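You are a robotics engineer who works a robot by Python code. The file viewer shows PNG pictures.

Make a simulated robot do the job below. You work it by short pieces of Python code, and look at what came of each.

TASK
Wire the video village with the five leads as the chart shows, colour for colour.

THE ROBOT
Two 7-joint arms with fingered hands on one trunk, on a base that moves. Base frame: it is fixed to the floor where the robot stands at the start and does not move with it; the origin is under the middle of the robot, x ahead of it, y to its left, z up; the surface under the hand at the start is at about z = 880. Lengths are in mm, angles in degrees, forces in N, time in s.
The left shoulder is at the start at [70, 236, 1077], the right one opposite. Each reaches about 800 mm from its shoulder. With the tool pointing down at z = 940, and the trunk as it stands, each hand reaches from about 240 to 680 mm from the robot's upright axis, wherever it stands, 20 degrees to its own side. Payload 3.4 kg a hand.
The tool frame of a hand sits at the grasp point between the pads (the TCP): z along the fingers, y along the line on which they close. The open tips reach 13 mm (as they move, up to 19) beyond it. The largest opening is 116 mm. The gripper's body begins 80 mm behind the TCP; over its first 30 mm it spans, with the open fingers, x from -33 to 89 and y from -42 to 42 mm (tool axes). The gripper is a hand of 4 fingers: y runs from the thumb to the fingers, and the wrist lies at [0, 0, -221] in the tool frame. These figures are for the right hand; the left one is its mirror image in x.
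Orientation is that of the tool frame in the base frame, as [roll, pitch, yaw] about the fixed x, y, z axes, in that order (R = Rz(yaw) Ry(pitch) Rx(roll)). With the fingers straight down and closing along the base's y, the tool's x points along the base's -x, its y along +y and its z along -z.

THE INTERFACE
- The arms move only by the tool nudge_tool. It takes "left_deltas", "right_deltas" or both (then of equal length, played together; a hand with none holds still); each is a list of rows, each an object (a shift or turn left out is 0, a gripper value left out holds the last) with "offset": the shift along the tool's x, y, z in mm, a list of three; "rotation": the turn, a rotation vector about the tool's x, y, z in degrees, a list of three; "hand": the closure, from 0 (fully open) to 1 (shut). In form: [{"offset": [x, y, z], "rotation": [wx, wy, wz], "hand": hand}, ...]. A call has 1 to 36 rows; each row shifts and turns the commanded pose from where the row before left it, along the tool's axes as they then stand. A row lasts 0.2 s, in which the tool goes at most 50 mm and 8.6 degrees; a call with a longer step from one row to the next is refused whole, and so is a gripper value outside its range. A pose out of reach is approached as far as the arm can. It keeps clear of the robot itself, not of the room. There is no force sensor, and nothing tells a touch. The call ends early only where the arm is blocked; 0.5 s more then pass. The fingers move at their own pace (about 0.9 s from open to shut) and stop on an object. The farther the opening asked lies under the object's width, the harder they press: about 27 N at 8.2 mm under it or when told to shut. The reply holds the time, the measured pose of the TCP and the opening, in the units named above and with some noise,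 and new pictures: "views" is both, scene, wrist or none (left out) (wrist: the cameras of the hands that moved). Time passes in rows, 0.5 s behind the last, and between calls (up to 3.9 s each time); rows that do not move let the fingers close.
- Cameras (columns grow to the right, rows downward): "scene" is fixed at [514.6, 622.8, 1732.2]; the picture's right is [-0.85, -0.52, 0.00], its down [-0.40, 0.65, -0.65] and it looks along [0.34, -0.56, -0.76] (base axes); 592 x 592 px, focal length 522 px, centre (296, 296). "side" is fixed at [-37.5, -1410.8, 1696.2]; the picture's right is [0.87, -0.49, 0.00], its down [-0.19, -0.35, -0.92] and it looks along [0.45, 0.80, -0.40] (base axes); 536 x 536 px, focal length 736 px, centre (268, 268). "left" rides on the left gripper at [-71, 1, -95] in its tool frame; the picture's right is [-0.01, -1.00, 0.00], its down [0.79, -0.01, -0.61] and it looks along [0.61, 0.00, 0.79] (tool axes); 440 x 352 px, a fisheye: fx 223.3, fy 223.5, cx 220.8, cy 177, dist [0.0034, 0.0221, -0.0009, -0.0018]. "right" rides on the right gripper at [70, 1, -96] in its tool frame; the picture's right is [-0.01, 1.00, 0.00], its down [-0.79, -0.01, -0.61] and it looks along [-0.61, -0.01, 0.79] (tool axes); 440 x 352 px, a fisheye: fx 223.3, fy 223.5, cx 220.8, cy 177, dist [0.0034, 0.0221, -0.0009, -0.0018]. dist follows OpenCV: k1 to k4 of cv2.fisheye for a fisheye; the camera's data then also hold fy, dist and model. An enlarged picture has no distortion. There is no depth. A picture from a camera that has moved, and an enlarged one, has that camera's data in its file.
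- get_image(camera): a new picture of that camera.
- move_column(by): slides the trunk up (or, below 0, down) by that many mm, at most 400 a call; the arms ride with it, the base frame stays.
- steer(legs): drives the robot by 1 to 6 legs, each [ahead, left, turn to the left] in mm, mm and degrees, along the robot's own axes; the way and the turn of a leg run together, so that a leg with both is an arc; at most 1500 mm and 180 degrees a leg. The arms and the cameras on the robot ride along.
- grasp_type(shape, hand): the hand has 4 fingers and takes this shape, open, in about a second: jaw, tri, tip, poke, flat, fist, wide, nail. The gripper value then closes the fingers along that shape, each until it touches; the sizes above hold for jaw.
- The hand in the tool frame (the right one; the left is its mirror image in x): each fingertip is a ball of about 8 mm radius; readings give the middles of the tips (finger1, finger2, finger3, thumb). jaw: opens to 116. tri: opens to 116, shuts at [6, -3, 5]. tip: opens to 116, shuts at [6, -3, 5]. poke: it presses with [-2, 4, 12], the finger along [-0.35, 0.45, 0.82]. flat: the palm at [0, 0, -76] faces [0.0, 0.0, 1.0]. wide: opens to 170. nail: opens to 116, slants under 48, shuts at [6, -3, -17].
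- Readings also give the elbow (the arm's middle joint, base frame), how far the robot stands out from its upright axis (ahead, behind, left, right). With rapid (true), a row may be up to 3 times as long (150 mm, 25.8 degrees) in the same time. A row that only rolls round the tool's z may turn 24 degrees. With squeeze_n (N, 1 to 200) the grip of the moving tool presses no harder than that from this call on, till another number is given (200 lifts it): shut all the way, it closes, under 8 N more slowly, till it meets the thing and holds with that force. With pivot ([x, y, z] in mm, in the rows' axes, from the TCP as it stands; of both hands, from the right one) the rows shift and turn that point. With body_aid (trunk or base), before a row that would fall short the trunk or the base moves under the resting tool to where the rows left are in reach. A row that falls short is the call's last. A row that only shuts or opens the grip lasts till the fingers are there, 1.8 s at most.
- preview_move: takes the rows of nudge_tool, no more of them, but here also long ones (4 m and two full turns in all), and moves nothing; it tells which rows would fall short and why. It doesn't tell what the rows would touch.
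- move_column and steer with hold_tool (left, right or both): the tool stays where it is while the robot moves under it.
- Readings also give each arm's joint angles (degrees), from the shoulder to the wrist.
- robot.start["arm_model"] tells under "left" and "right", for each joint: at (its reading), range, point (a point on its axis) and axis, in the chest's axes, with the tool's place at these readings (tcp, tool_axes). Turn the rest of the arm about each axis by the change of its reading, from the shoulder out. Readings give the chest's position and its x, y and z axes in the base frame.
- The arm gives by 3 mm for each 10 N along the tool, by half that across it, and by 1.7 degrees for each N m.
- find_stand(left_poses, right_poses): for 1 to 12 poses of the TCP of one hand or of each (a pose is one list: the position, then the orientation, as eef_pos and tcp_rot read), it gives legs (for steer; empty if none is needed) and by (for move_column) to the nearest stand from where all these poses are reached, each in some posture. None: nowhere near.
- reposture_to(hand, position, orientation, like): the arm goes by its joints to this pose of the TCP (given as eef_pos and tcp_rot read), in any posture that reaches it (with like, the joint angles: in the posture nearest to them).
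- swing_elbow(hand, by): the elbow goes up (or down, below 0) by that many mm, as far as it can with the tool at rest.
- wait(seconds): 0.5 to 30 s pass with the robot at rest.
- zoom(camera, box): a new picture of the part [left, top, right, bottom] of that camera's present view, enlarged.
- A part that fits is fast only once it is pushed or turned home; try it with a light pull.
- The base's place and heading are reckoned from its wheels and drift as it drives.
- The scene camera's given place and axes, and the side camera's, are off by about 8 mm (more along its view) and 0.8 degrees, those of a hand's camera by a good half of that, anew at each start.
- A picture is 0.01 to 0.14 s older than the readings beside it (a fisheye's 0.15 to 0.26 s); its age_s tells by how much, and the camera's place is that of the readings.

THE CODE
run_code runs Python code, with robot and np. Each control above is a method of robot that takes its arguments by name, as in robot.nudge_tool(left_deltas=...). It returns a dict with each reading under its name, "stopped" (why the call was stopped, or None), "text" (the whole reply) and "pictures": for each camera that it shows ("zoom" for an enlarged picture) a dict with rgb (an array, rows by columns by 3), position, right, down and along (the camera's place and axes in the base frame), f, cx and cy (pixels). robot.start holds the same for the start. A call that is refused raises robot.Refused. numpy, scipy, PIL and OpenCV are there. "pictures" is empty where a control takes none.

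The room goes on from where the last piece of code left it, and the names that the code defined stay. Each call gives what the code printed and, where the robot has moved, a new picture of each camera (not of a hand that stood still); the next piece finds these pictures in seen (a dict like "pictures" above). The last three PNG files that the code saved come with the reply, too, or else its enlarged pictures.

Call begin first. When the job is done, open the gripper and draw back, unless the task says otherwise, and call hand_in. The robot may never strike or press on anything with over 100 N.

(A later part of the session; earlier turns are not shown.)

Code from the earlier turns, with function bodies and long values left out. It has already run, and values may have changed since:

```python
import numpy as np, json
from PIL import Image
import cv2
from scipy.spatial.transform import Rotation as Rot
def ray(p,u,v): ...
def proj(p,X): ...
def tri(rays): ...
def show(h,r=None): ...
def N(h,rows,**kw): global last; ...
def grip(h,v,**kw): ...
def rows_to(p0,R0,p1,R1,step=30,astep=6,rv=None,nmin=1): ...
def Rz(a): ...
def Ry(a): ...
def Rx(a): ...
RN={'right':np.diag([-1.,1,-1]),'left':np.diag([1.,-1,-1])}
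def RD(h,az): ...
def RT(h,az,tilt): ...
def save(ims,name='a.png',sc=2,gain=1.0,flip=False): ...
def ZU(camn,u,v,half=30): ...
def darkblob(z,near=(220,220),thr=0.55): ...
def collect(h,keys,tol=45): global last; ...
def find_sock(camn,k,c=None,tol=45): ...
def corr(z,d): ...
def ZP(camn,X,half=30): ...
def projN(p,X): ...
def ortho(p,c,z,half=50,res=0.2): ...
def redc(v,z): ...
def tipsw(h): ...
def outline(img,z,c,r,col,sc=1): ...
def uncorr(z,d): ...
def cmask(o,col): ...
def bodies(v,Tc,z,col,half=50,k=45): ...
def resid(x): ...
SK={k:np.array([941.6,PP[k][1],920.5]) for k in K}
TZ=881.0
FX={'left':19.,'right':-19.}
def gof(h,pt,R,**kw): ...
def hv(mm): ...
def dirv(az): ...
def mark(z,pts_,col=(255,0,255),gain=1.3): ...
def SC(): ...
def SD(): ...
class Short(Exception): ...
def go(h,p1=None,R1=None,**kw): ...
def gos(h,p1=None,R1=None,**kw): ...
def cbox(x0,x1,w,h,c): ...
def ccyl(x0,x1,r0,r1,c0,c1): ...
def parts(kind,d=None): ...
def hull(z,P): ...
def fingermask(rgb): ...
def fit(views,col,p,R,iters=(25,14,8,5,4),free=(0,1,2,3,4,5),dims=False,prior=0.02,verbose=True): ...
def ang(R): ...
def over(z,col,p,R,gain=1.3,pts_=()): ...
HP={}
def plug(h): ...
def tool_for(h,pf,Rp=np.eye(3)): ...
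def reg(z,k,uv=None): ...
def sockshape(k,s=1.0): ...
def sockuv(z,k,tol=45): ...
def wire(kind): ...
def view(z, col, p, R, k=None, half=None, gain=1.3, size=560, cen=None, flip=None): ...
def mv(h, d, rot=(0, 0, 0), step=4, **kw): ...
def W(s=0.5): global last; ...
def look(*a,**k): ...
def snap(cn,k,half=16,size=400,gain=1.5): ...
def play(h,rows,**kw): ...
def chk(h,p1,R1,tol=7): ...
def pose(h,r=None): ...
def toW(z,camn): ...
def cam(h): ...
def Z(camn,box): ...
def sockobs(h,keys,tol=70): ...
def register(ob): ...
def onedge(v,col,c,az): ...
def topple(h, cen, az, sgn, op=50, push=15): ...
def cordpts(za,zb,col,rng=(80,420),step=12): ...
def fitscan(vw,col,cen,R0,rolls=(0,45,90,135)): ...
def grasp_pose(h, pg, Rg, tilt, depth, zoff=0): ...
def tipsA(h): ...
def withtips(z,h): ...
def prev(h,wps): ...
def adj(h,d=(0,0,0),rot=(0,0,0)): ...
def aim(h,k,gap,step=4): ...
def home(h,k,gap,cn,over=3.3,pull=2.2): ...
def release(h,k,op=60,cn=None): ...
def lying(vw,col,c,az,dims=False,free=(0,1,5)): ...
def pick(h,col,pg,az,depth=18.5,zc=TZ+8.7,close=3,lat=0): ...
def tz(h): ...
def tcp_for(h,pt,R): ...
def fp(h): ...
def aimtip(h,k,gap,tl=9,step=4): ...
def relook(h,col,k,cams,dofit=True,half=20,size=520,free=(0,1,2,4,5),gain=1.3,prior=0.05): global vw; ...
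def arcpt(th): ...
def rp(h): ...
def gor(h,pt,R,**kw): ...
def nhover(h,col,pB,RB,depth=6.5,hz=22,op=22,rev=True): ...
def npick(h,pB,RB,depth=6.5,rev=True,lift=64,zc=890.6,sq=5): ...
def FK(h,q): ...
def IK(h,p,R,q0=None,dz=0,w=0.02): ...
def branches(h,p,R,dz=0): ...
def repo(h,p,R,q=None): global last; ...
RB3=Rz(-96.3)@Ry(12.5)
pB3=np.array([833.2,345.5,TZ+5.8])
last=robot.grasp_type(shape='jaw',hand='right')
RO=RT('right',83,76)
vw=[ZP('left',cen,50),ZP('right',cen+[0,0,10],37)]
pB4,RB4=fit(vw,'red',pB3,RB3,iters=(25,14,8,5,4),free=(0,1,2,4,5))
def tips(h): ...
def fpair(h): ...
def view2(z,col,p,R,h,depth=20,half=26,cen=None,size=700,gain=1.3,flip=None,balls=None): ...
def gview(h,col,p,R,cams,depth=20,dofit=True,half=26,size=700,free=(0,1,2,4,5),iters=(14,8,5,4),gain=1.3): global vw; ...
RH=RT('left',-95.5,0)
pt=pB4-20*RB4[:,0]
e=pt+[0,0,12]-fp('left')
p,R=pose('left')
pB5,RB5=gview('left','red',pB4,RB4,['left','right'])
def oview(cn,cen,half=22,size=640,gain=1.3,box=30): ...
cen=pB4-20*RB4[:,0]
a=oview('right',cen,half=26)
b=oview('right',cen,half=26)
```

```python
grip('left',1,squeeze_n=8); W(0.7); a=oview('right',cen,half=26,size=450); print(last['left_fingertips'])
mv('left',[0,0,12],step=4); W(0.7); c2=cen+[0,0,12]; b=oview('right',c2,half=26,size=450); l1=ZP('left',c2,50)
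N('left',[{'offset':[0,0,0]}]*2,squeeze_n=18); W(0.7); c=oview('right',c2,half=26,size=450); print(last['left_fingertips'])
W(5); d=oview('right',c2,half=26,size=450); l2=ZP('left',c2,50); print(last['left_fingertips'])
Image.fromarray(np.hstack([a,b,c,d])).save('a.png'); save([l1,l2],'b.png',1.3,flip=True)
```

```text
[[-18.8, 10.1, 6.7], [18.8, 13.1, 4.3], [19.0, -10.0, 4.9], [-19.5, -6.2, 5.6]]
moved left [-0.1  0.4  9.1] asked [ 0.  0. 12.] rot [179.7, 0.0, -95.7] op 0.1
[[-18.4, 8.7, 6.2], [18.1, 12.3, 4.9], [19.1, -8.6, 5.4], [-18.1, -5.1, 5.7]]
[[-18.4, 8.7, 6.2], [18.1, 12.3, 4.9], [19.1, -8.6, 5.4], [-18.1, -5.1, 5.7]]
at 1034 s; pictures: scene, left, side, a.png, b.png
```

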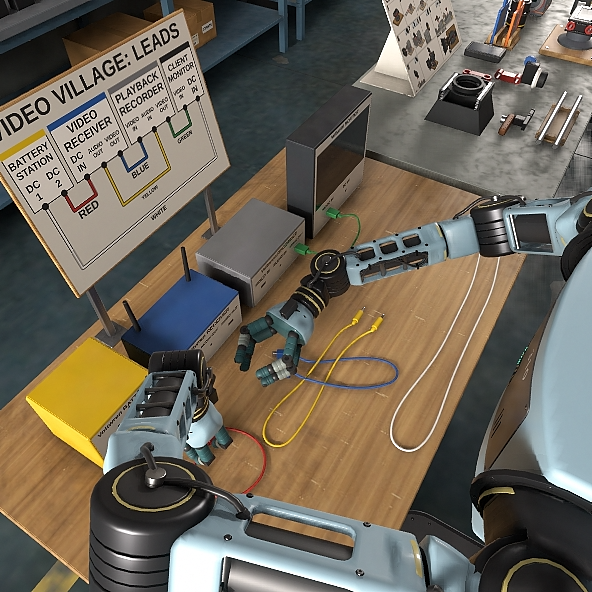

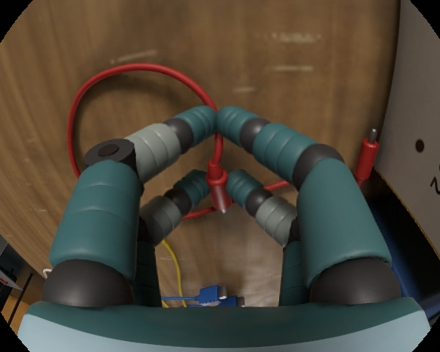

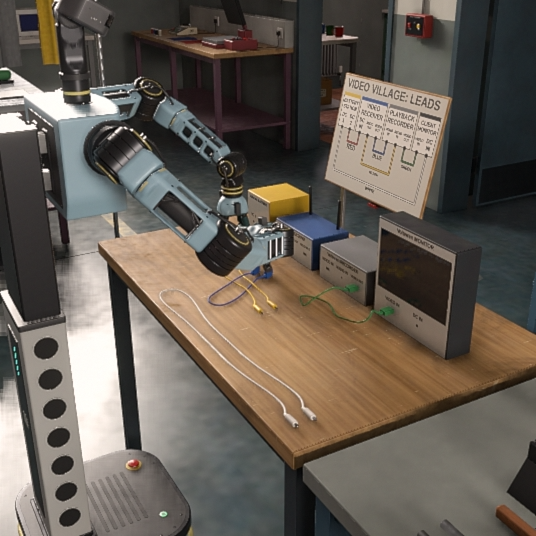

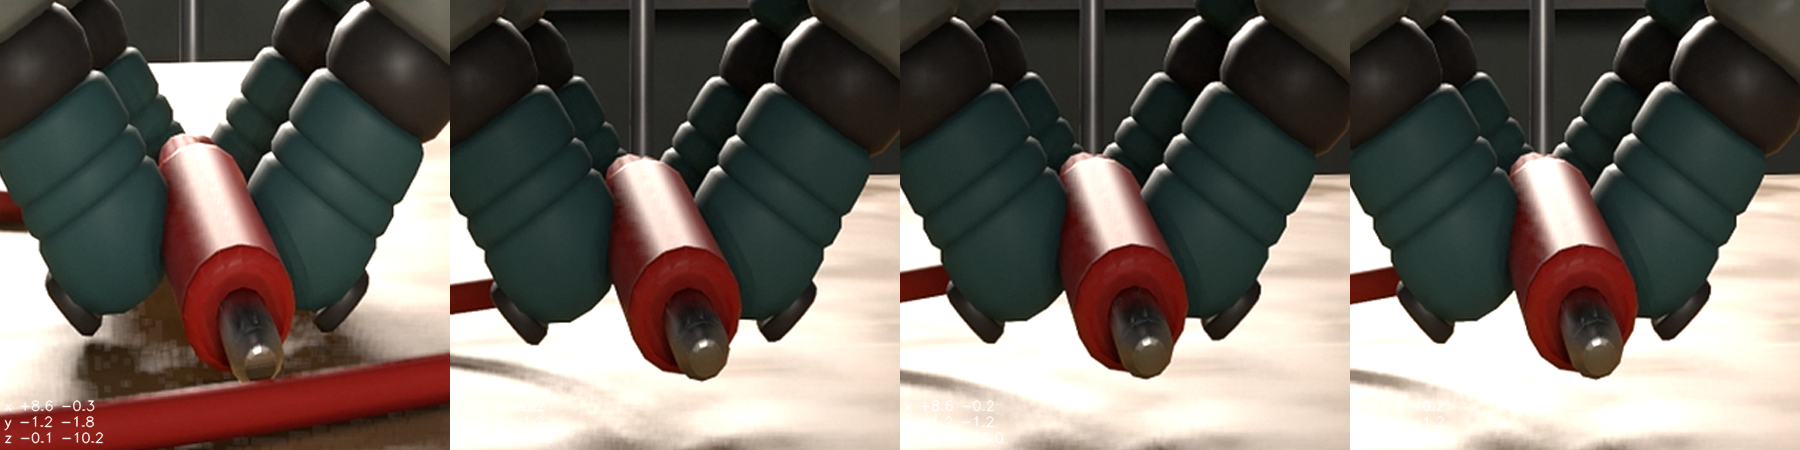

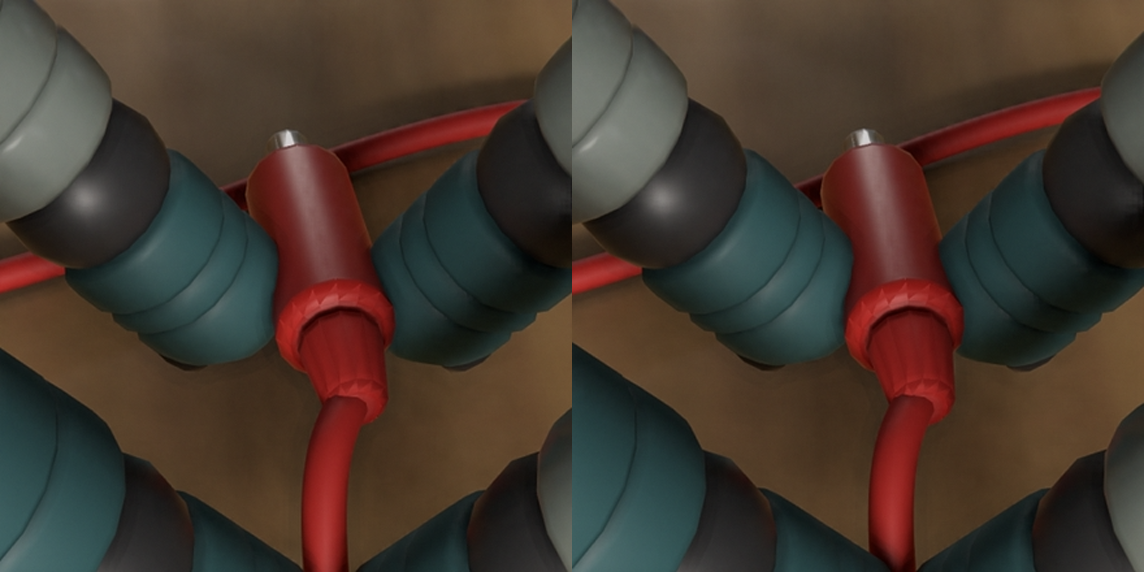

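```python
pg,Rg=gview('left','red',pB5+[0,0,11],Rz(-6)@RB5,['left','right'],iters=(25,14,8,5,4))
def setHP(h,pg,Rg):
    p,R=pose(h); HP[h]=(R.T@(pg-p),R.T@Rg); print(HP[h][0],Rot.from_matrix(RN[h]@HP[h][1]).as_euler('ZYX',degrees=True))
setHP('left',pg,Rg)
def chain(h,wps,q0=None,n=4):
    q=np.array(last[h+'_joint angles'] if q0 is None else q0,float); p0,R0,_=FK(h,q)
    for p1,R1 in wps:
        rv=Rot.from_matrix(R0.T@R1).as_rotvec(); worst=(0,999)
        for t in np.arange(1,n+1)/n:
            q,e,m=IK(h,p0+(np.array(p1)-p0)*t,R0@Rot.from_rotvec(rv*t).as_matrix(),q,w=0.05); worst=(max(worst[0],e),min(worst[1],m))
        print(np.round(p1),np.round(q),'err %.1f margin %.0f'%worst,'elb',np.round(FK(h,q)[2][3])); p0,R0=np.array(p1,float),R1
    return q
print('left'); F=lambda h,pt,R:(tcp_for(h,pt,R),R)
chain('left',[F('left',[800,390,1100],RT('left',-90,30)),F('left',[790,390,1410],RT('left',-90,75))])
print('right'); Rg_=RT('right',-100,-70)
o=branches('right',*F('right',[790,390,960],Rg_))
for s,e,m in o:
    chain('right',[F('right',[790,330,1000],RT('right',-100,-20)),F('right',[800,280,1000],RT('right',-50,10)),F('right',SK['rxDC']-[20,0,0],RT('right',0,20))],s)
```

```text
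red front [829.31 343.97 893.69] az -118.0 pitch(up) -25.1 roll -4.0 n [31  8] rms 0.24 
pinch depth 21.5 lateral 6.5 beyond axis 4.2 rel tilt 25.2 yaw 20.0 [[-18.4, 8.7, 6.2], [18.1, 12.3, 4.9], [19.1, -8.6, 5.4], [-18.1, -5.1, 5.7]]
[40.63  2.66 11.62] [-22.23  25.2   -3.67]
left
[ 800.  409. 1094.] [ 100.   60. -104.  105.  -63.   64.   36.] err 0.0 margin 26 elb [ 561.  705. 1319.]
[ 790.  399. 1393.] [104.  67. -81.  94. -18.  70.  30.] err 0.0 margin 40 elb [ 529.  722. 1337.]
right
right [  37.   19.  -66.   86.  -88.   28. -145.] margin 27 elbow [ 576.  -57. 1093.]
right [  76.   18. -118.   86. -122.  -13.  -73.] margin 29 elbow [ 664.  -50. 1223.]
right [  71.   20. -111.   86.   35.    9.  125.] margin 36 elbow [ 655.  -59. 1204.]
right [ 25.  12. -50.  86.  79. -40.  33.] margin 35 elbow [ 538.  -28. 1061.]
[ 793.  346. 1011.] [  67.   10.  -78.   85. -110.   76.  -98.] err 0.1 margin 33 elb [ 661.   -9. 1199.]
[ 787.  295. 1001.] [  82.    1.  -96.   79. -104.   89. -140.] err 0.0 margin 24 elb [ 677.   35. 1261.]
[902. 282. 918.] [ 102.  -14. -147.   72.  -91.   34. -172.] err 33.1 margin 0 elb [ 666.   93. 1329.]
[ 793.  346. 1011.] [  96.    7. -111.   85.  -80.   50.  -95.] err 0.2 margin 20 elb [ 680.    0. 1317.]
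[ 787.  295. 1001.] [  96.   -3. -111.   79.  -87.   77. -139.] err 0.0 margin 20 elb [ 678.   48. 1317.]
[902. 282. 918.] [ 102.  -14. -147.   72.  -91.   34. -172.] err 33.1 margin 0 elb [ 666.   93. 1329.]
[ 793.  346. 1011.] [ 129.  -14. -147.  103.   47.    2.  172.] err 56.3 margin 0 elb [ 626.   89. 1444.]
[ 787.  295. 1001.] [ 120.  -16. -147.   74.  -22.   51.  172.] err 96.5 margin 0 elb [ 641.  101. 1409.]
[902. 282. 918.] [  94.  -12. -138.   59.  -80.   44.  164.] err 52.8 margin 0 elb [ 670.   84. 1297.]
[ 793.  346. 1011.] [ 55.   5. -63.  85.  56. -87.  76.] err 0.1 margin 28 elb [ 638.   10. 1151.]
[ 787.  295. 1001.] [ 75.   1. -87.  79.  67. -96.  37.] err 0.0 margin 19 elb [ 671.   34. 1230.]
[902. 282. 918.] [ 73.  -0. -98.  59.  60. -66. -21.] err 0.0 margin 23 elb [ 666.   39. 1214.]
at 1035 s; pictures: scene, side, a.png
```

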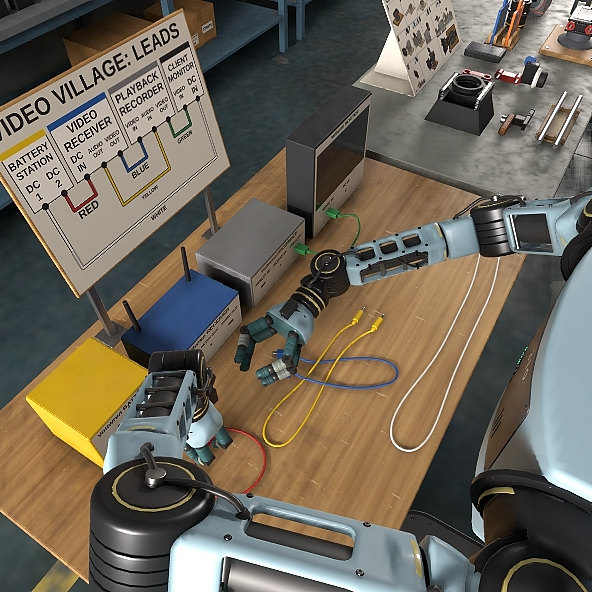

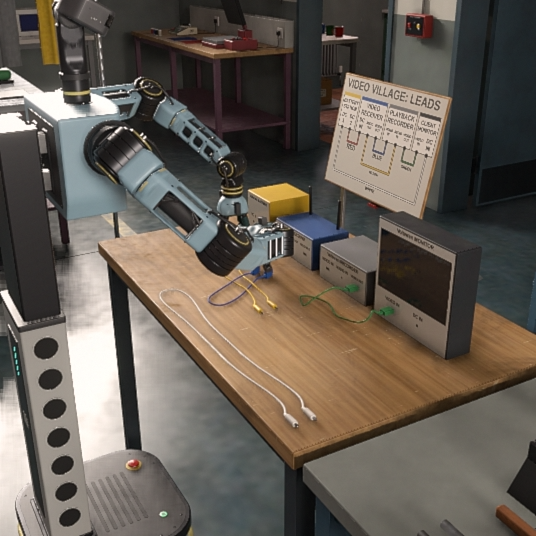

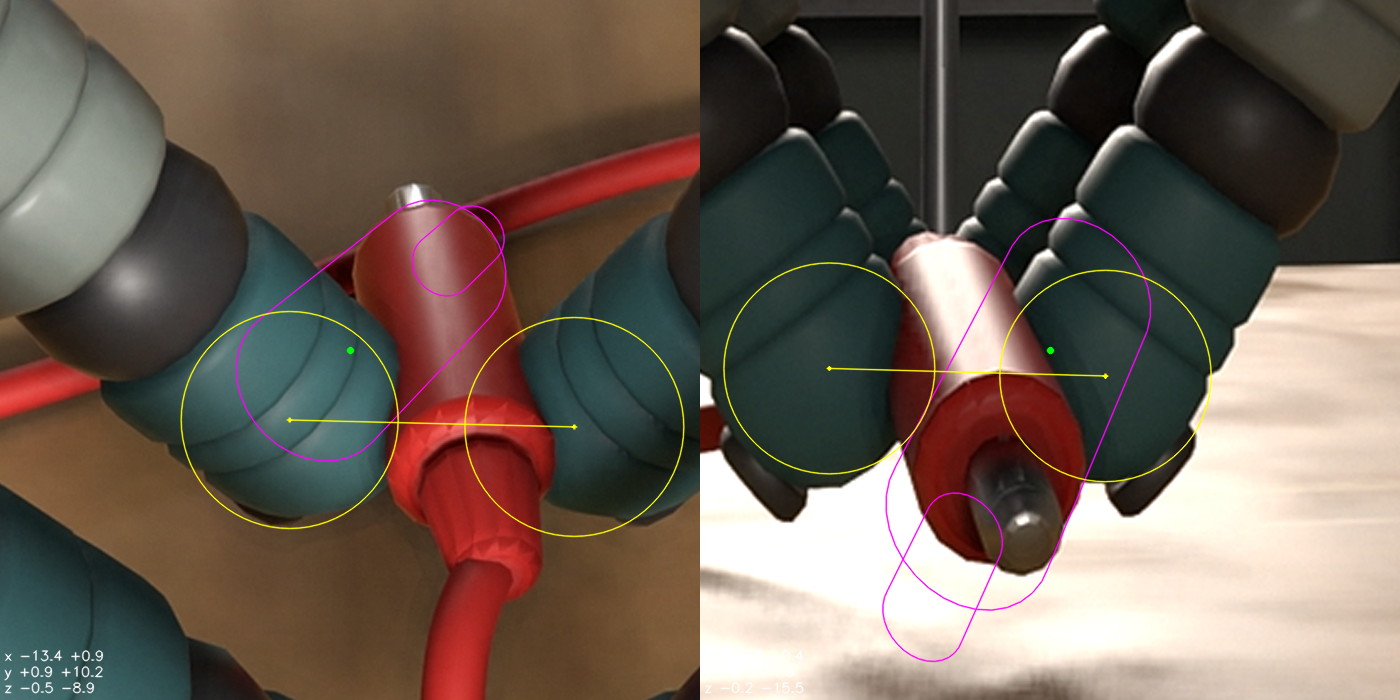

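```python
Rg=Rz(-86)@Ry(12); pg=fpair('left').mean(0)+20*Rg[:,0]
pg,Rg=fit(vw[:1],'red',pg,Rg,iters=(8,5,4),free=(0,1,5),prior=0.1); setHP('left',pg,Rg)
Image.fromarray(np.hstack([view2(v,'red',pg,Rg,'left',20,26,size=500) for v in vw])).save('a.png')
go('right',[790,170,1040],RT('right',83,50)); go('right',[780,120,1150],RT('right',80,50))
gof('left',[815,385,960],RT('left',-92,10),step=12)
gof('left',[790,395,1100],RT('left',-90,30),step=20); print(last['left_fingertips'])
gof('left',[770,400,1250],RT('left',-90,60),step=15); print(last['left_fingertips']); show('left')
```

```text
red front [833.37 346.94 896.14] az -83.9 pitch(up) -12.0 roll 0.4 n [12] rms 0.32 
[37.27 -1.07  9.15] [11.83 11.93  0.74]
[[-18.4, 8.7, 6.2], [18.1, 12.3, 4.9], [19.1, -8.6, 5.4], [-18.1, -5.1, 5.7]]
[[-18.4, 8.7, 6.2], [18.1, 12.3, 4.9], [19.1, -8.6, 5.4], [-18.1, -5.1, 5.7]]
left [772.2, 412.8, 1236.6] [179.6, -59.8, -89.8] op 0.1 J [106.7, 75.4, -100.4, 107.4, -30.4, 65.5, 21.1] elb [498.1, 739.5, 1322.1] stop None
at 1046 s; pictures: scene, right, left, side, a.png
```

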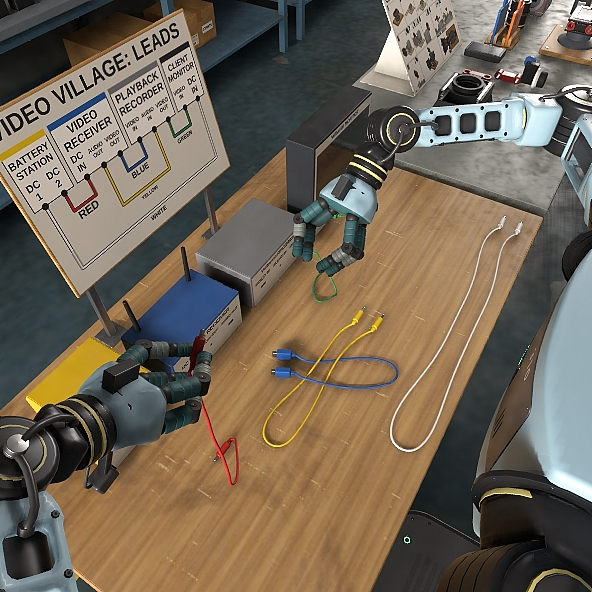

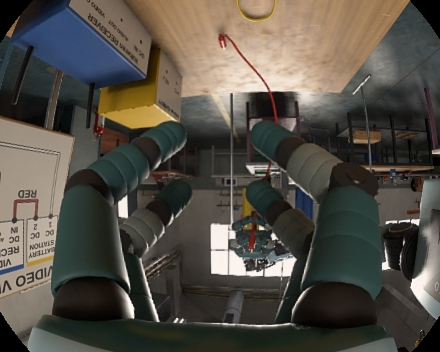

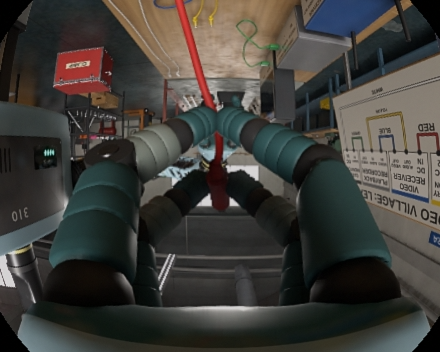

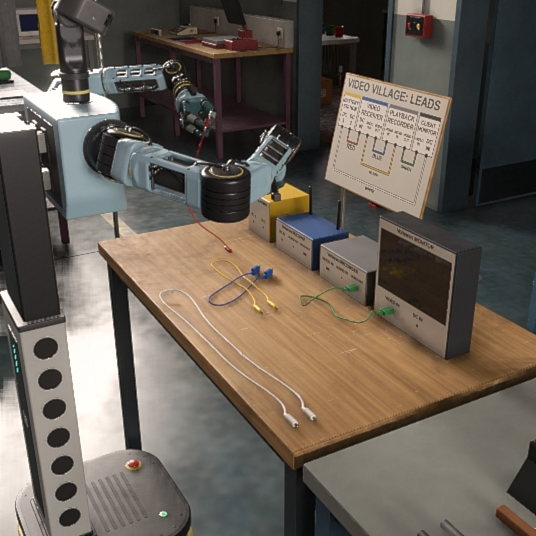

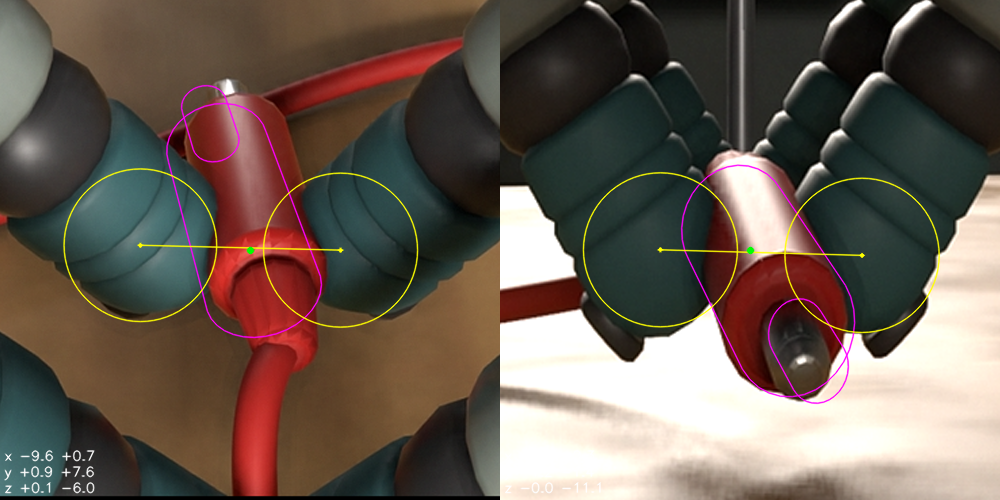

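```python
gof('left',[780,400,1330],RT('left',-90,70),step=12); gof('left',[785,395,1410],RT('left',-90,75),step=12); show('left')
Rg_=RT('right',-100,-70); P_=tcp_for('right',[760,200,1080],Rg_)
q,e,m=IK('right',P_,Rg_,[25,12,-50,86,79,-40,33]); print(q,e,m)
repo('right',P_,Rg_,q); grip('right',hv(40))
gof('right',[765,280,990],Rg_); W(3); show('right')
```

```text
left [786.0, 403.3, 1393.2] [-179.4, -75.1, -90.6] op 0.1 J [111.9, 69.5, -90.6, 96.2, -14.6, 69.5, 26.8] elb [515.8, 725.8, 1349.6] stop None
[ 13.3   43.71 -24.57 119.16  96.99 -54.33  39.08] 0.009439945483177482 24.84305555916046
right [762.3, 202.2, 1098.9] [179.4, -69.9, 80.3] op 29.9 J [19.4, 51.7, -33.0, 120.0, 103.3, -46.3, 37.9] elb [489.4, -197.9, 1135.8] stop None
right [765.9, 282.0, 1010.2] [-179.1, -70.0, 79.5] op 39.3 J [20.2, 35.4, -45.6, 106.6, 91.4, -41.0, 33.0] elb [509.0, -134.2, 1087.4] stop None
at 1062 s; pictures: scene, right, left, side
```

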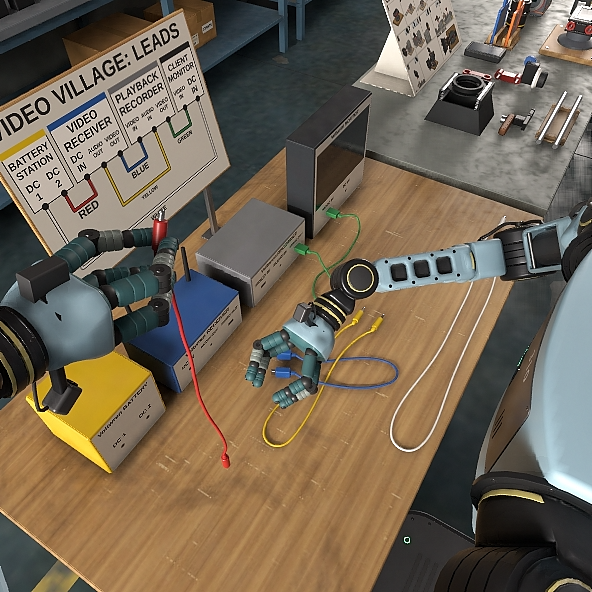

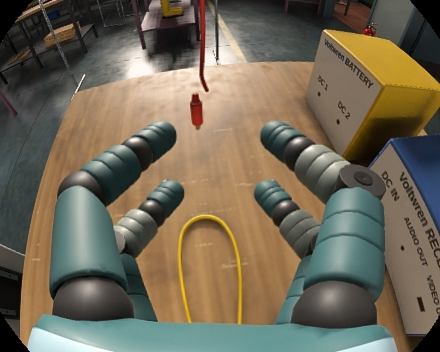

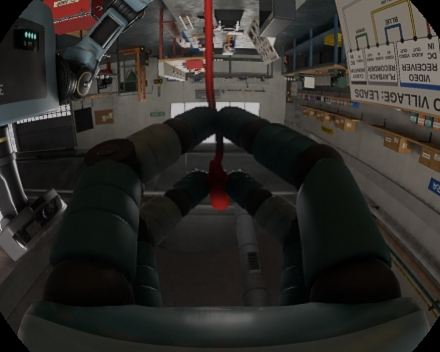

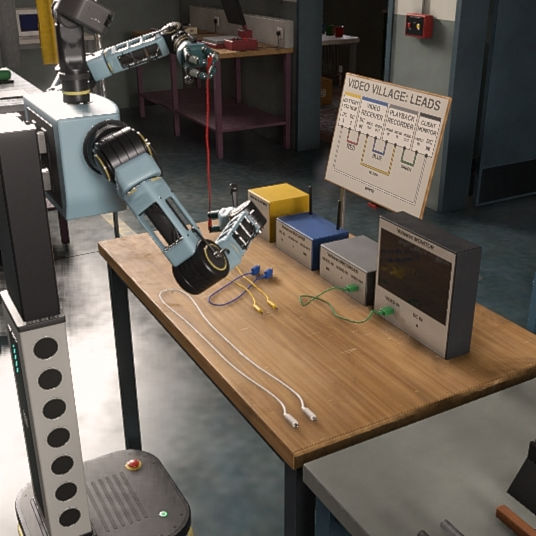

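```python
W(4); c=cam('right'); s=cam('scene')
z1=Z('right',[160,65,240,145]); z2=Z('scene',[195,425,255,485]); W(0.5); z3=Z('right',[160,65,240,145])
save([z1,z2,z3],'a.png',1.2)
```

```text
at 1075 s; pictures: scene, side, a.png
```

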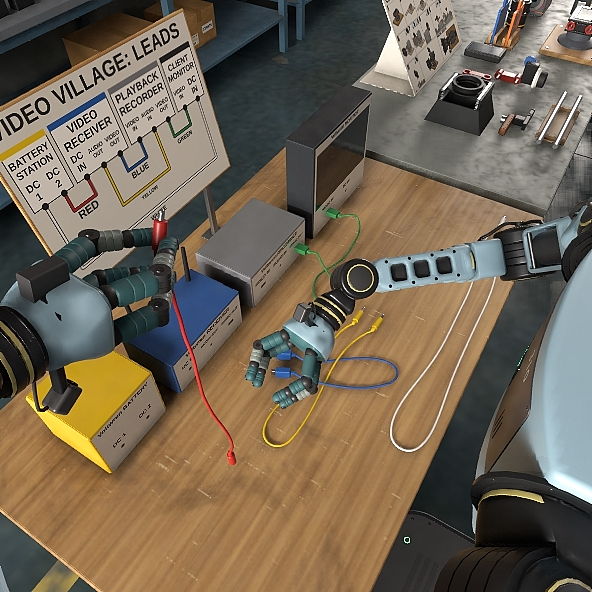

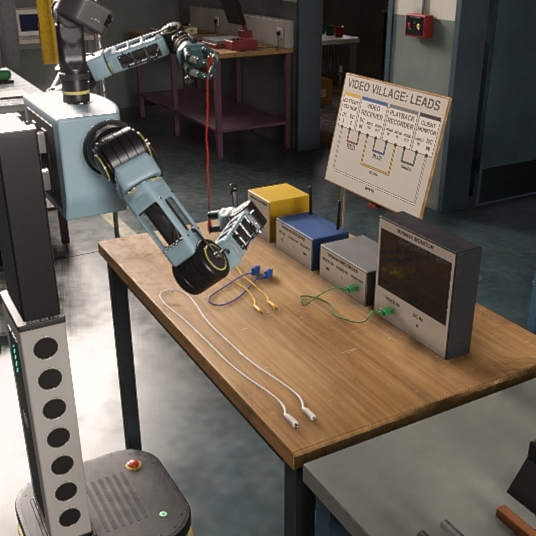

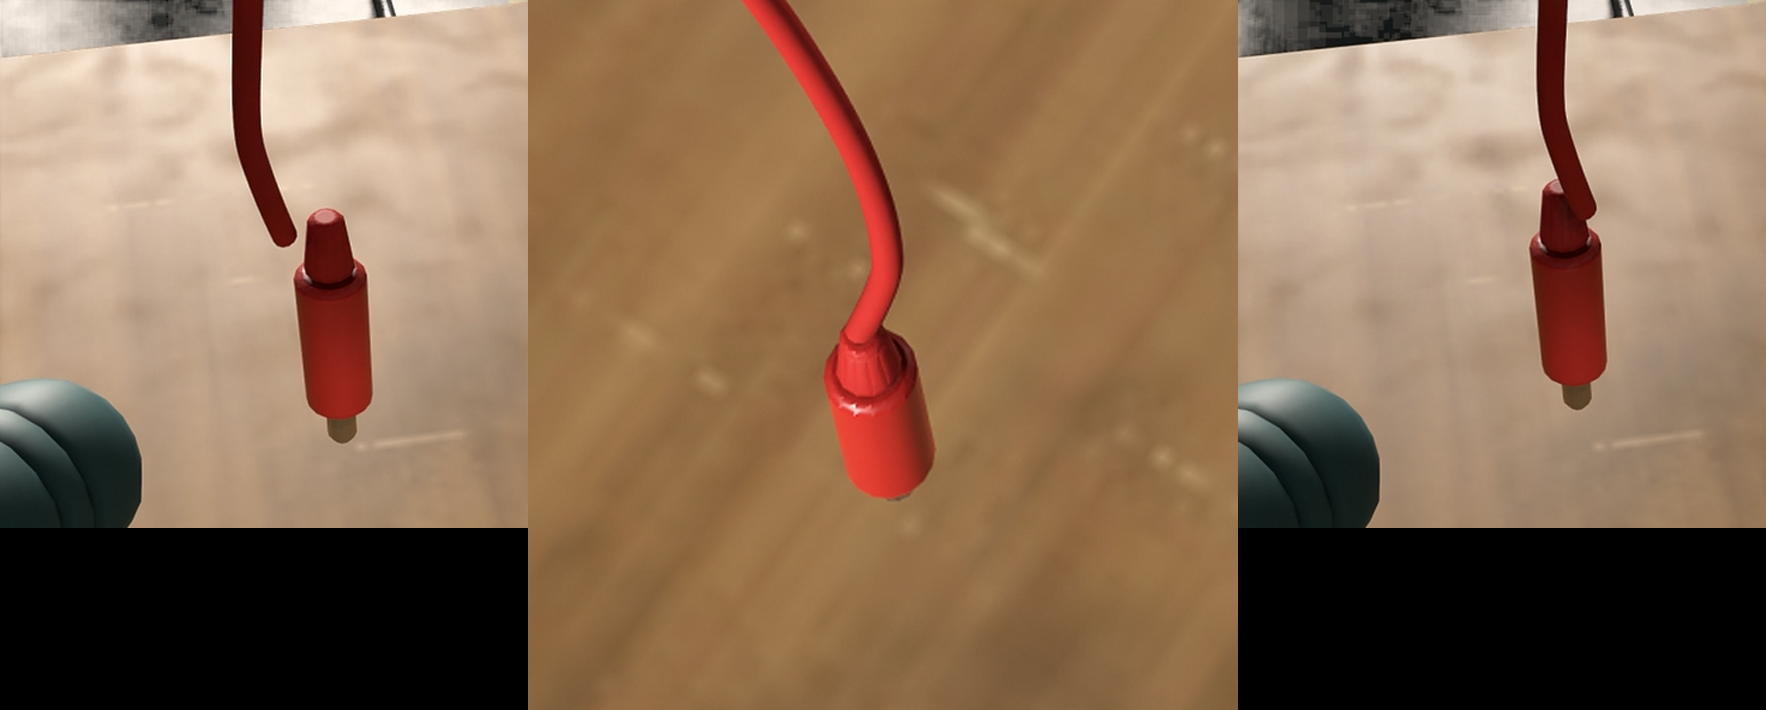

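```python
def blob(z,col):
    m=cmask(z['rgb'],col).astype(np.uint8); dt=cv2.distanceTransform(m,cv2.DIST_L2,5); k=dt>0.72*dt.max()
    n,lab,st,ce=cv2.connectedComponentsWithStats(k.astype(np.uint8)); i=1+np.argmax(st[1:,4]); return ce[i]+0.5
def locate(col,X,cams,hs=None):
    zs=[ZP(cn,X,{'scene':25,'side':22}.get(cn,40)) for cn in cams]
    P,res=tri([ray(z,*blob(z,col)) for z in zs]); return P,res,zs
X,res=tri([ray(z1,*blob(z1,'red')),ray(z2,*blob(z2,'red'))]); print(X,res)
Xs=[]
for i in range(4):
    P,res,zs=locate('red',X,['right','scene']); Xs.append(P); print(P,res)
X=np.mean(Xs,0); h_tip=X[2]-14-9-TZ; print('tip above table',h_tip)
```

```text
[774.4  398.23 944.35] [0.34, 0.34]
[769.96 394.28 952.31] [4.76, 4.76]
[772.52 396.5  947.12] [1.57, 1.57]
[768.59 392.85 954.05] [0.94, 0.94]
[773.1  396.93 946.67] [1.44, 1.44]
tip above table 46.03830473193102
at 1086 s; pictures: 1435_zoom.png, 1437_zoom.png, 1438_zoom.png
```

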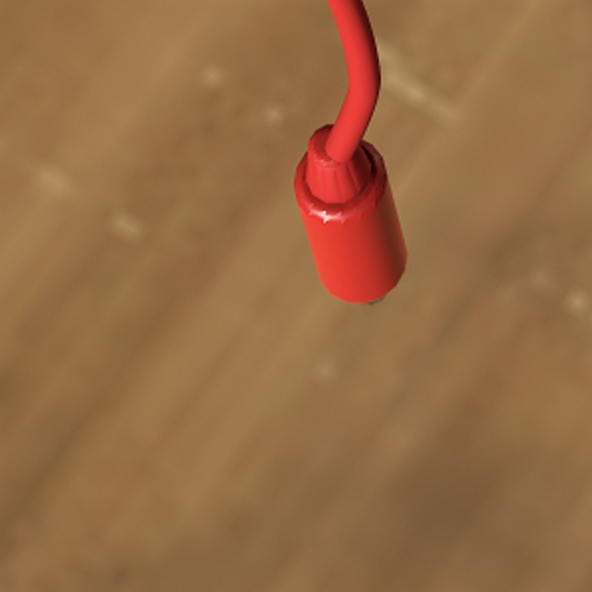

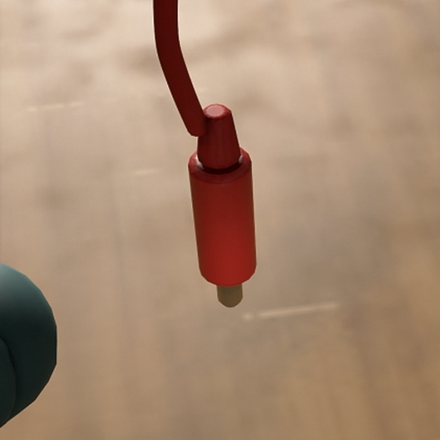

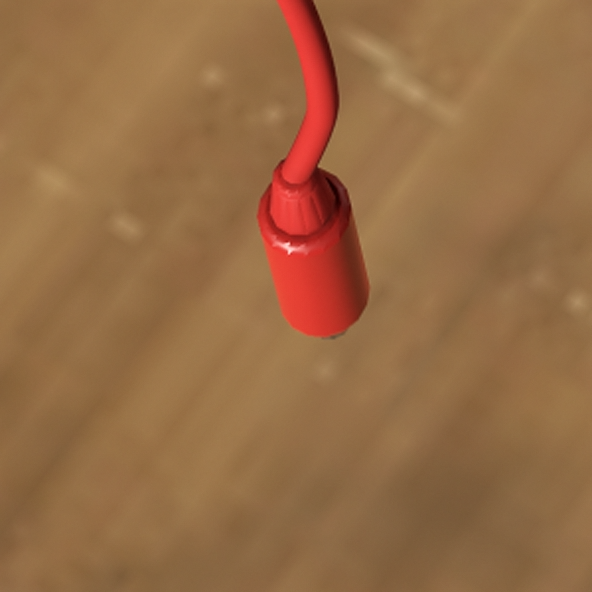

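```python
mv('left',[0,0,-40],step=8); mv('left',[0,0,-8.5],step=1.5); W(2)
X1=X-[0,0,46]; P,res,zs=locate('red',X1,['right','scene']); print(P,res)
mv('left',[0,0,16],step=1.0); W(1.5)
for i in range(3):
    P,res,z2=locate('red',X1+[0,0,14],['right','scene']); print(P,res)
save(zs+z2,'a.png',0.9)
```

```text
moved left [ -0.1  -1.2 -40.2] asked [  0.   0. -40.] rot [-179.4, -75.3, -90.5] op 0.1
moved left [ 1.  -1.1 -8.5] asked [ 0.   0.  -8.5] rot [-179.4, -75.3, -90.6] op 0.1
[770.53 394.07 903.15] [1.69, 1.69]
moved left [-1.6  1.6 15.9] asked [ 0.  0. 16.] rot [-179.4, -75.3, -90.6] op 0.1
[770.12 394.13 919.38] [1.41, 1.41]
[770.1  394.13 919.42] [1.43, 1.43]
[770.1  394.13 919.46] [1.45, 1.45]
at 1102 s; pictures: scene, left, side, a.png
```

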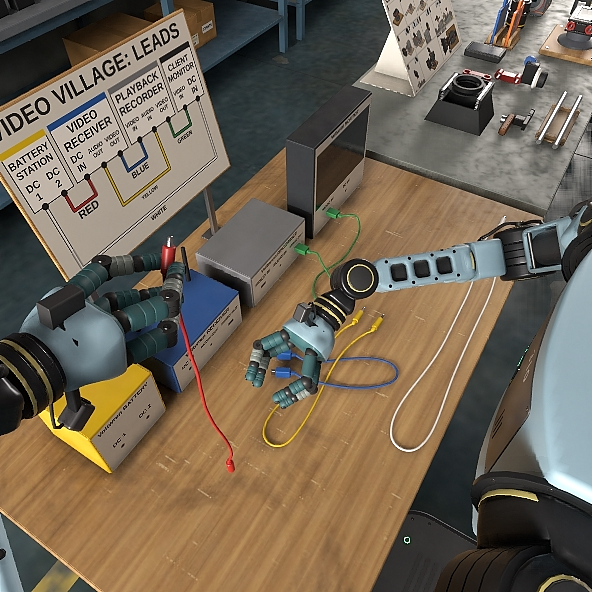

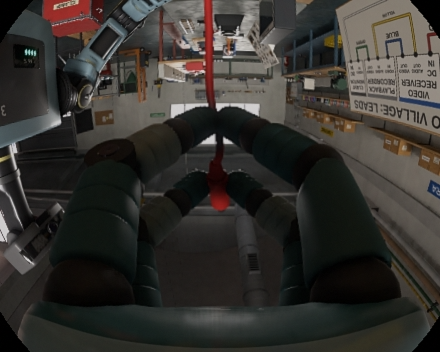

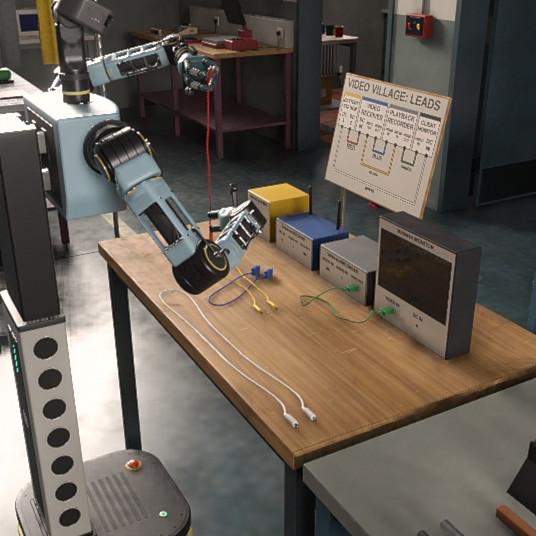

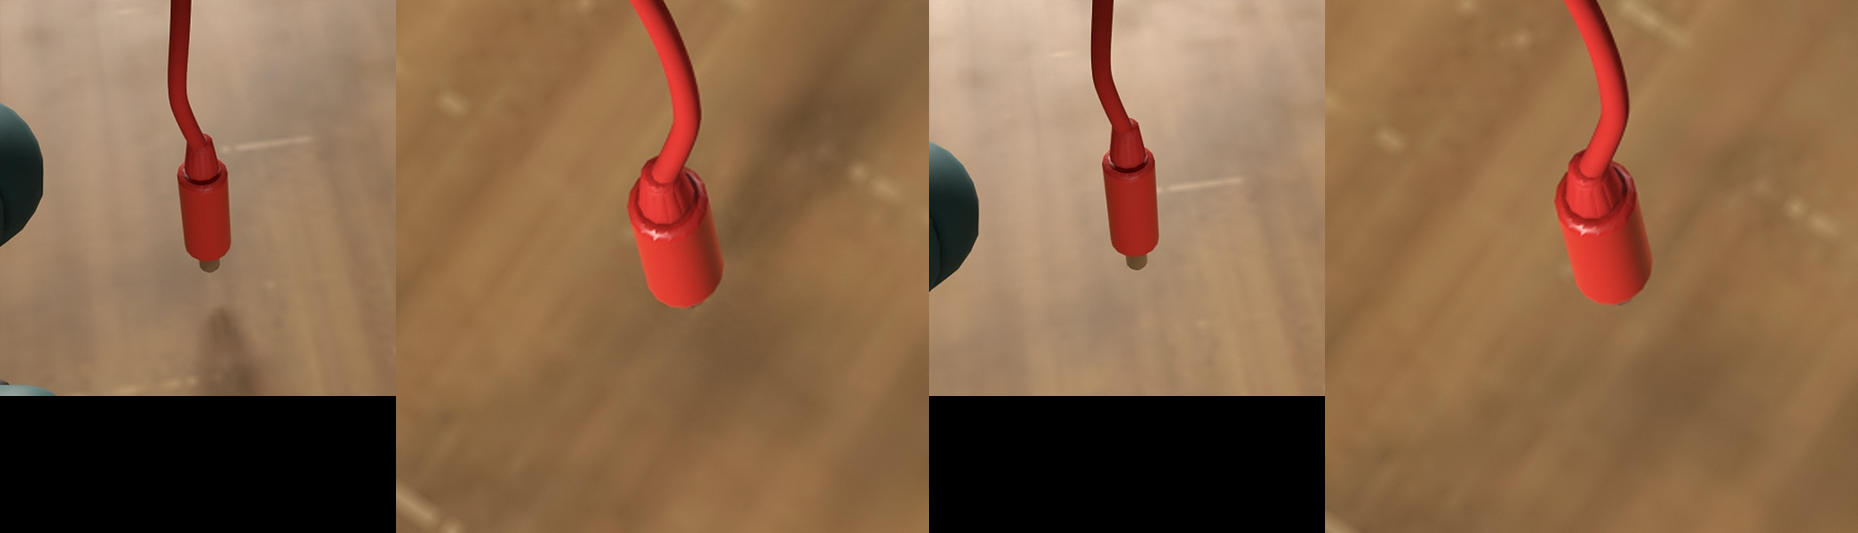

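```python
Rp0=Rz(-100)@Ry(90)   # nose down; plug z toward heading -100
pA,RA=fit(z2,'red',P-[0,0,14],Rp0,iters=(25,14,8,5,4),free=(0,1,2,4,5)); print(RA)
Rg_=RT('right',-100,-70); pt=pA-20*RA[:,0]
gof('right',pt-50*Rg_[:,2],Rg_,step=15); gof('right',pt-14*Rg_[:,2],Rg_,step=8); show('right')
pA2,RA2=gview('right','red',pA,RA,['right','scene'],half=32,iters=(25,14,8,5,4))
```

```text
red front [770.94 391.49 909.77] az 130.8 pitch(up) -89.4 roll -129.2 n [79 97] rms 0.20 
[[-0.01  0.98 -0.17]
 [ 0.01 -0.17 -0.98]
 [-1.   -0.01 -0.01]]
right [770.0, 381.7, 954.9] [-179.7, -70.3, 79.7] op 39.3 J [22.8, 16.9, -53.8, 88.5, 83.1, -34.9, 29.5] elb [525.9, -48.7, 1060.3] stop None
red front [770.78 391.7  909.46] az 176.5 pitch(up) -89.4 roll -83.5 n [74 80] rms 0.20 
pinch depth 26.0 lateral -0.6 beyond axis -11.2 rel tilt 19.5 yaw -0.6 [[19.7, 27.1, 4.7], [-19.1, 28.3, 5.2], [-18.7, -28.9, 5.3], [19.4, -27.4, 5.0]]
at 1107 s; pictures: scene, right, side, a.png
```

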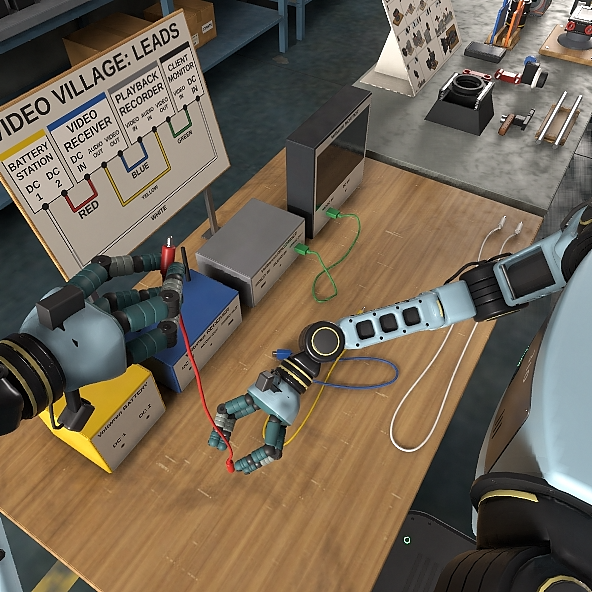

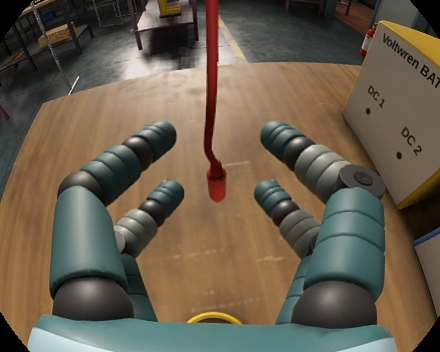

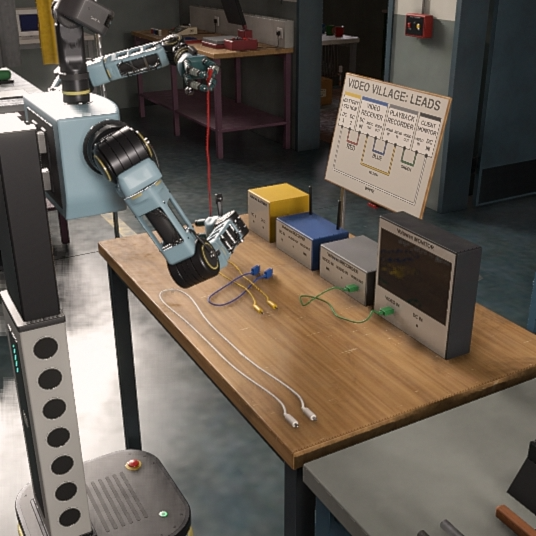

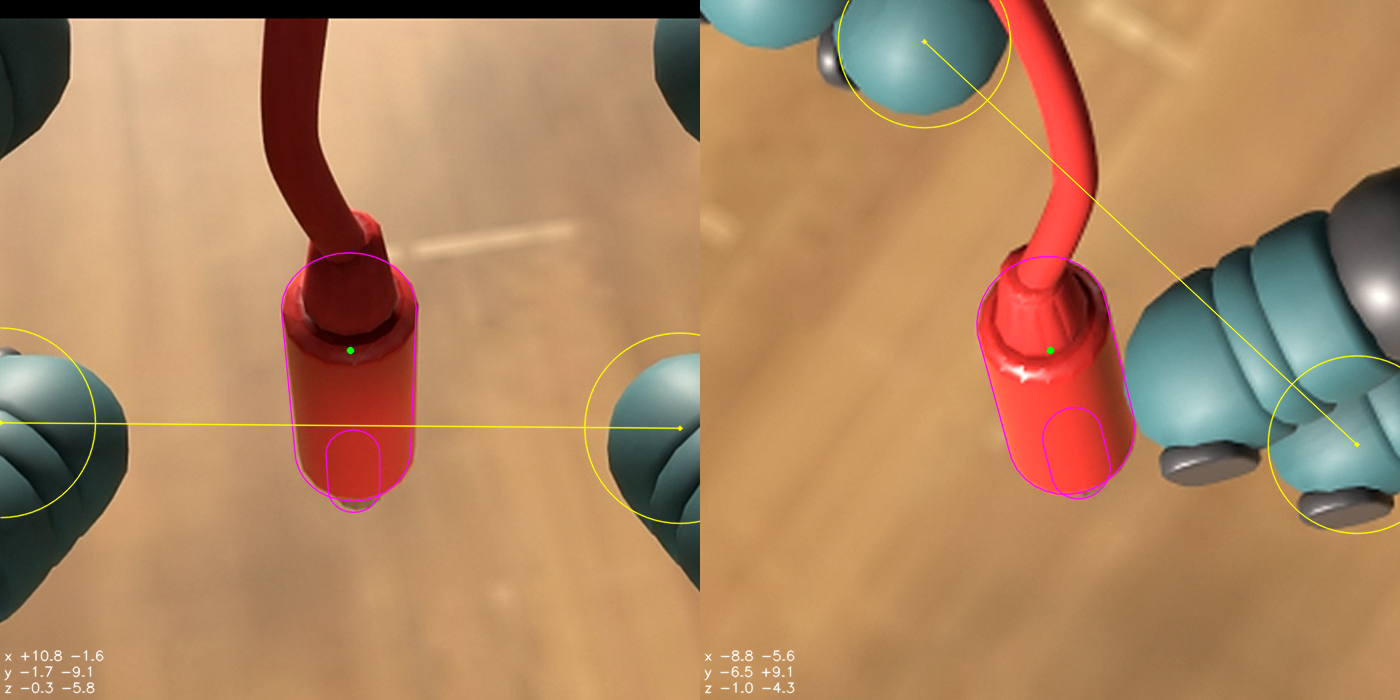

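```python
d=(pA2-20*RA2[:,0])-fpair('right').mean(0); print(d)
mv('right',d-[1.0,0,0],step=4); grip('right',hv(27))
pA3,RA3=gview('right','red',pA2,RA2,['right','scene'],half=30,iters=(14,8,5,4))
```

```text
[ 2.53 10.9  -5.97]
moved right [ 1.7 10.7 -6.9] asked [ 1.53 10.9  -5.97] rot [-179.7, -70.3, 79.8] op 39.3
red front [771.42 392.99 908.87] az 78.7 pitch(up) -86.9 roll 178.7 n [60 36] rms 0.34 
pinch depth 20.1 lateral -0.9 beyond axis -1.2 rel tilt 22.8 yaw 0.2 [[18.6, 20.5, 5.2], [-18.8, 21.2, 5.1], [-18.9, -21.7, 3.9], [18.8, -20.7, 4.9]]
at 1109 s; pictures: scene, right, side, a.png
```

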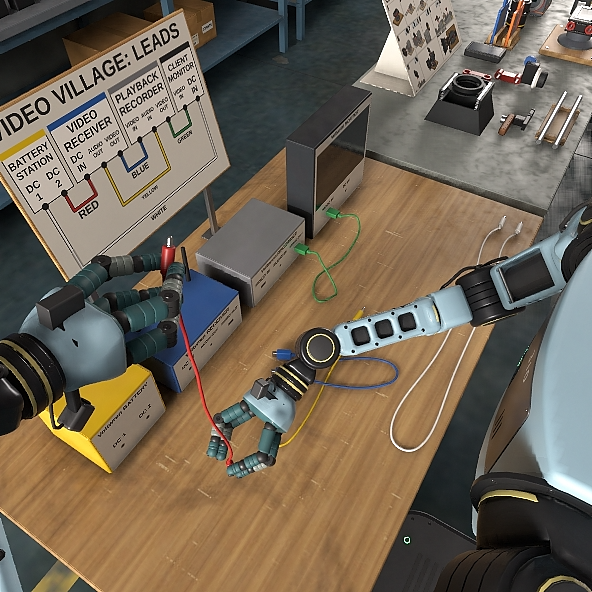

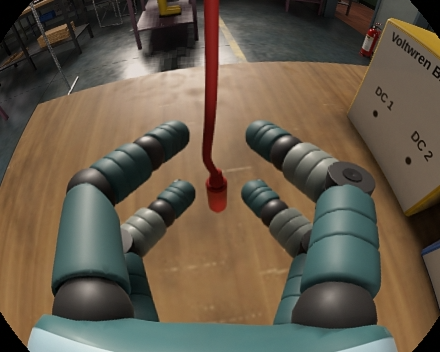

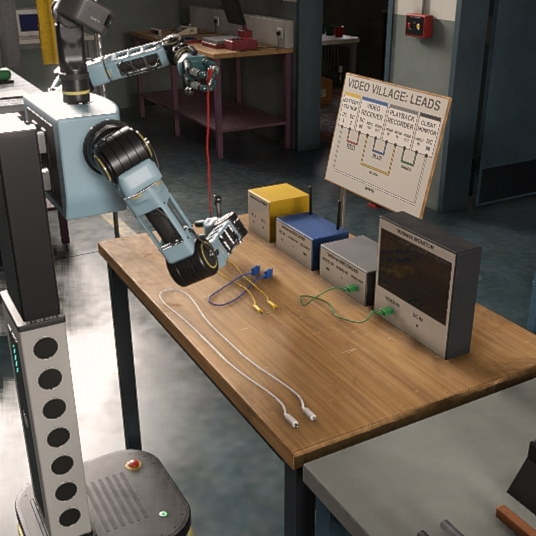

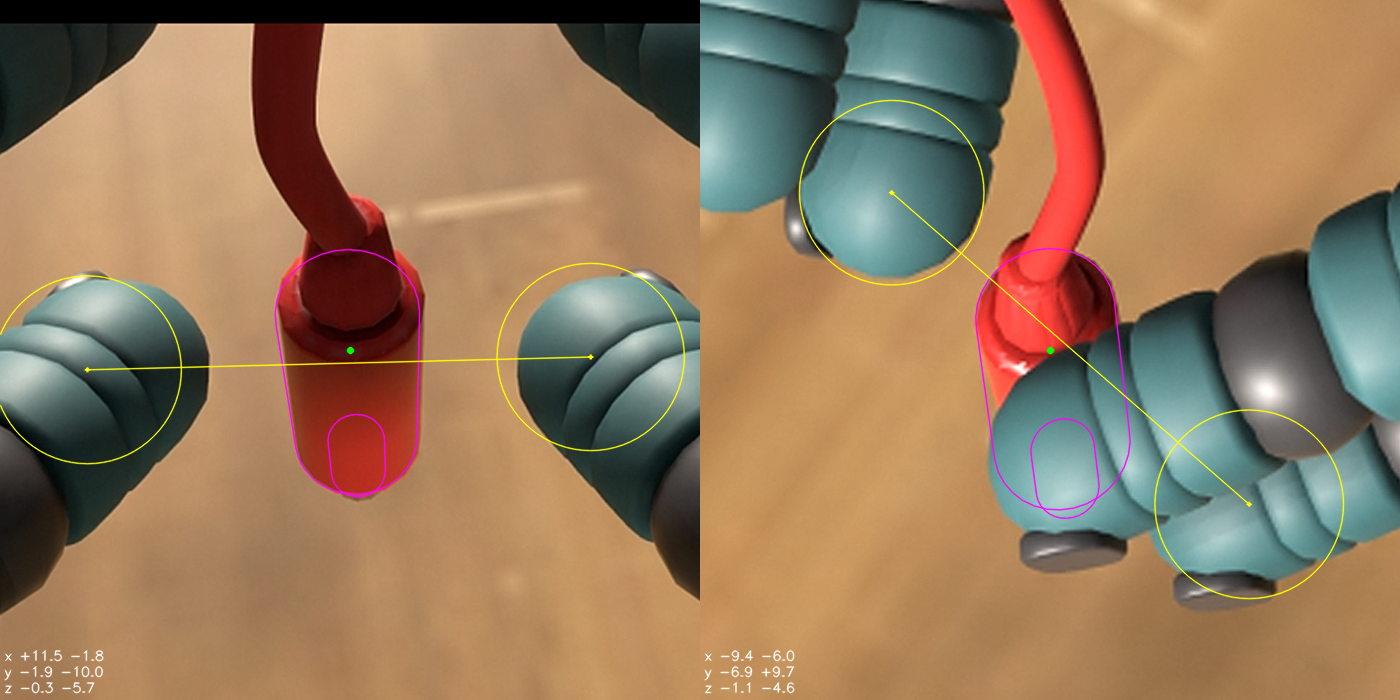

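```python
mv('right',[-0.6,0.3,0],step=2)
grip('right',hv(20),squeeze_n=6); grip('right',1,squeeze_n=6); W(0.6); print(last['right_fingertips'])
N('right',[{'offset':[0,0,0]}]*2,squeeze_n=18)
pA4,RA4=gview('right','red',pA2,RA2,['right','scene'],half=30,dofit=False); setHP('right',pA2,Rz(-100)@Ry(90))
gof('left',[775,450,1250],RT('left',-90,70),step=15); show('left')
```

```text
moved right [-0.4 -0.1  0.8] asked [-0.6  0.3  0. ] rot [-179.8, -70.3, 79.8] op 25.9
[[19.0, 7.3, 4.3], [-19.2, 10.7, 4.8], [-19.2, -12.6, 5.2], [19.7, -4.8, 4.3]]
pinch depth 19.6 lateral -1.1 beyond axis -0.7 rel tilt 19.6 yaw -0.5 [[18.7, 5.0, 4.1], [-19.3, 10.6, 5.5], [-19.0, -11.2, 4.8], [18.3, -4.4, 3.0]]
[-37.35   0.59  12.39] [ 0.11 19.7  -0.06]
left [777.3, 460.7, 1234.6] [179.4, -69.5, -89.0] op 0.1 J [100.4, 79.9, -99.3, 100.5, -20.0, 71.2, 8.1] elb [475.9, 742.7, 1308.2] stop None
at 1118 s; pictures: scene, right, left, side, a.png
```

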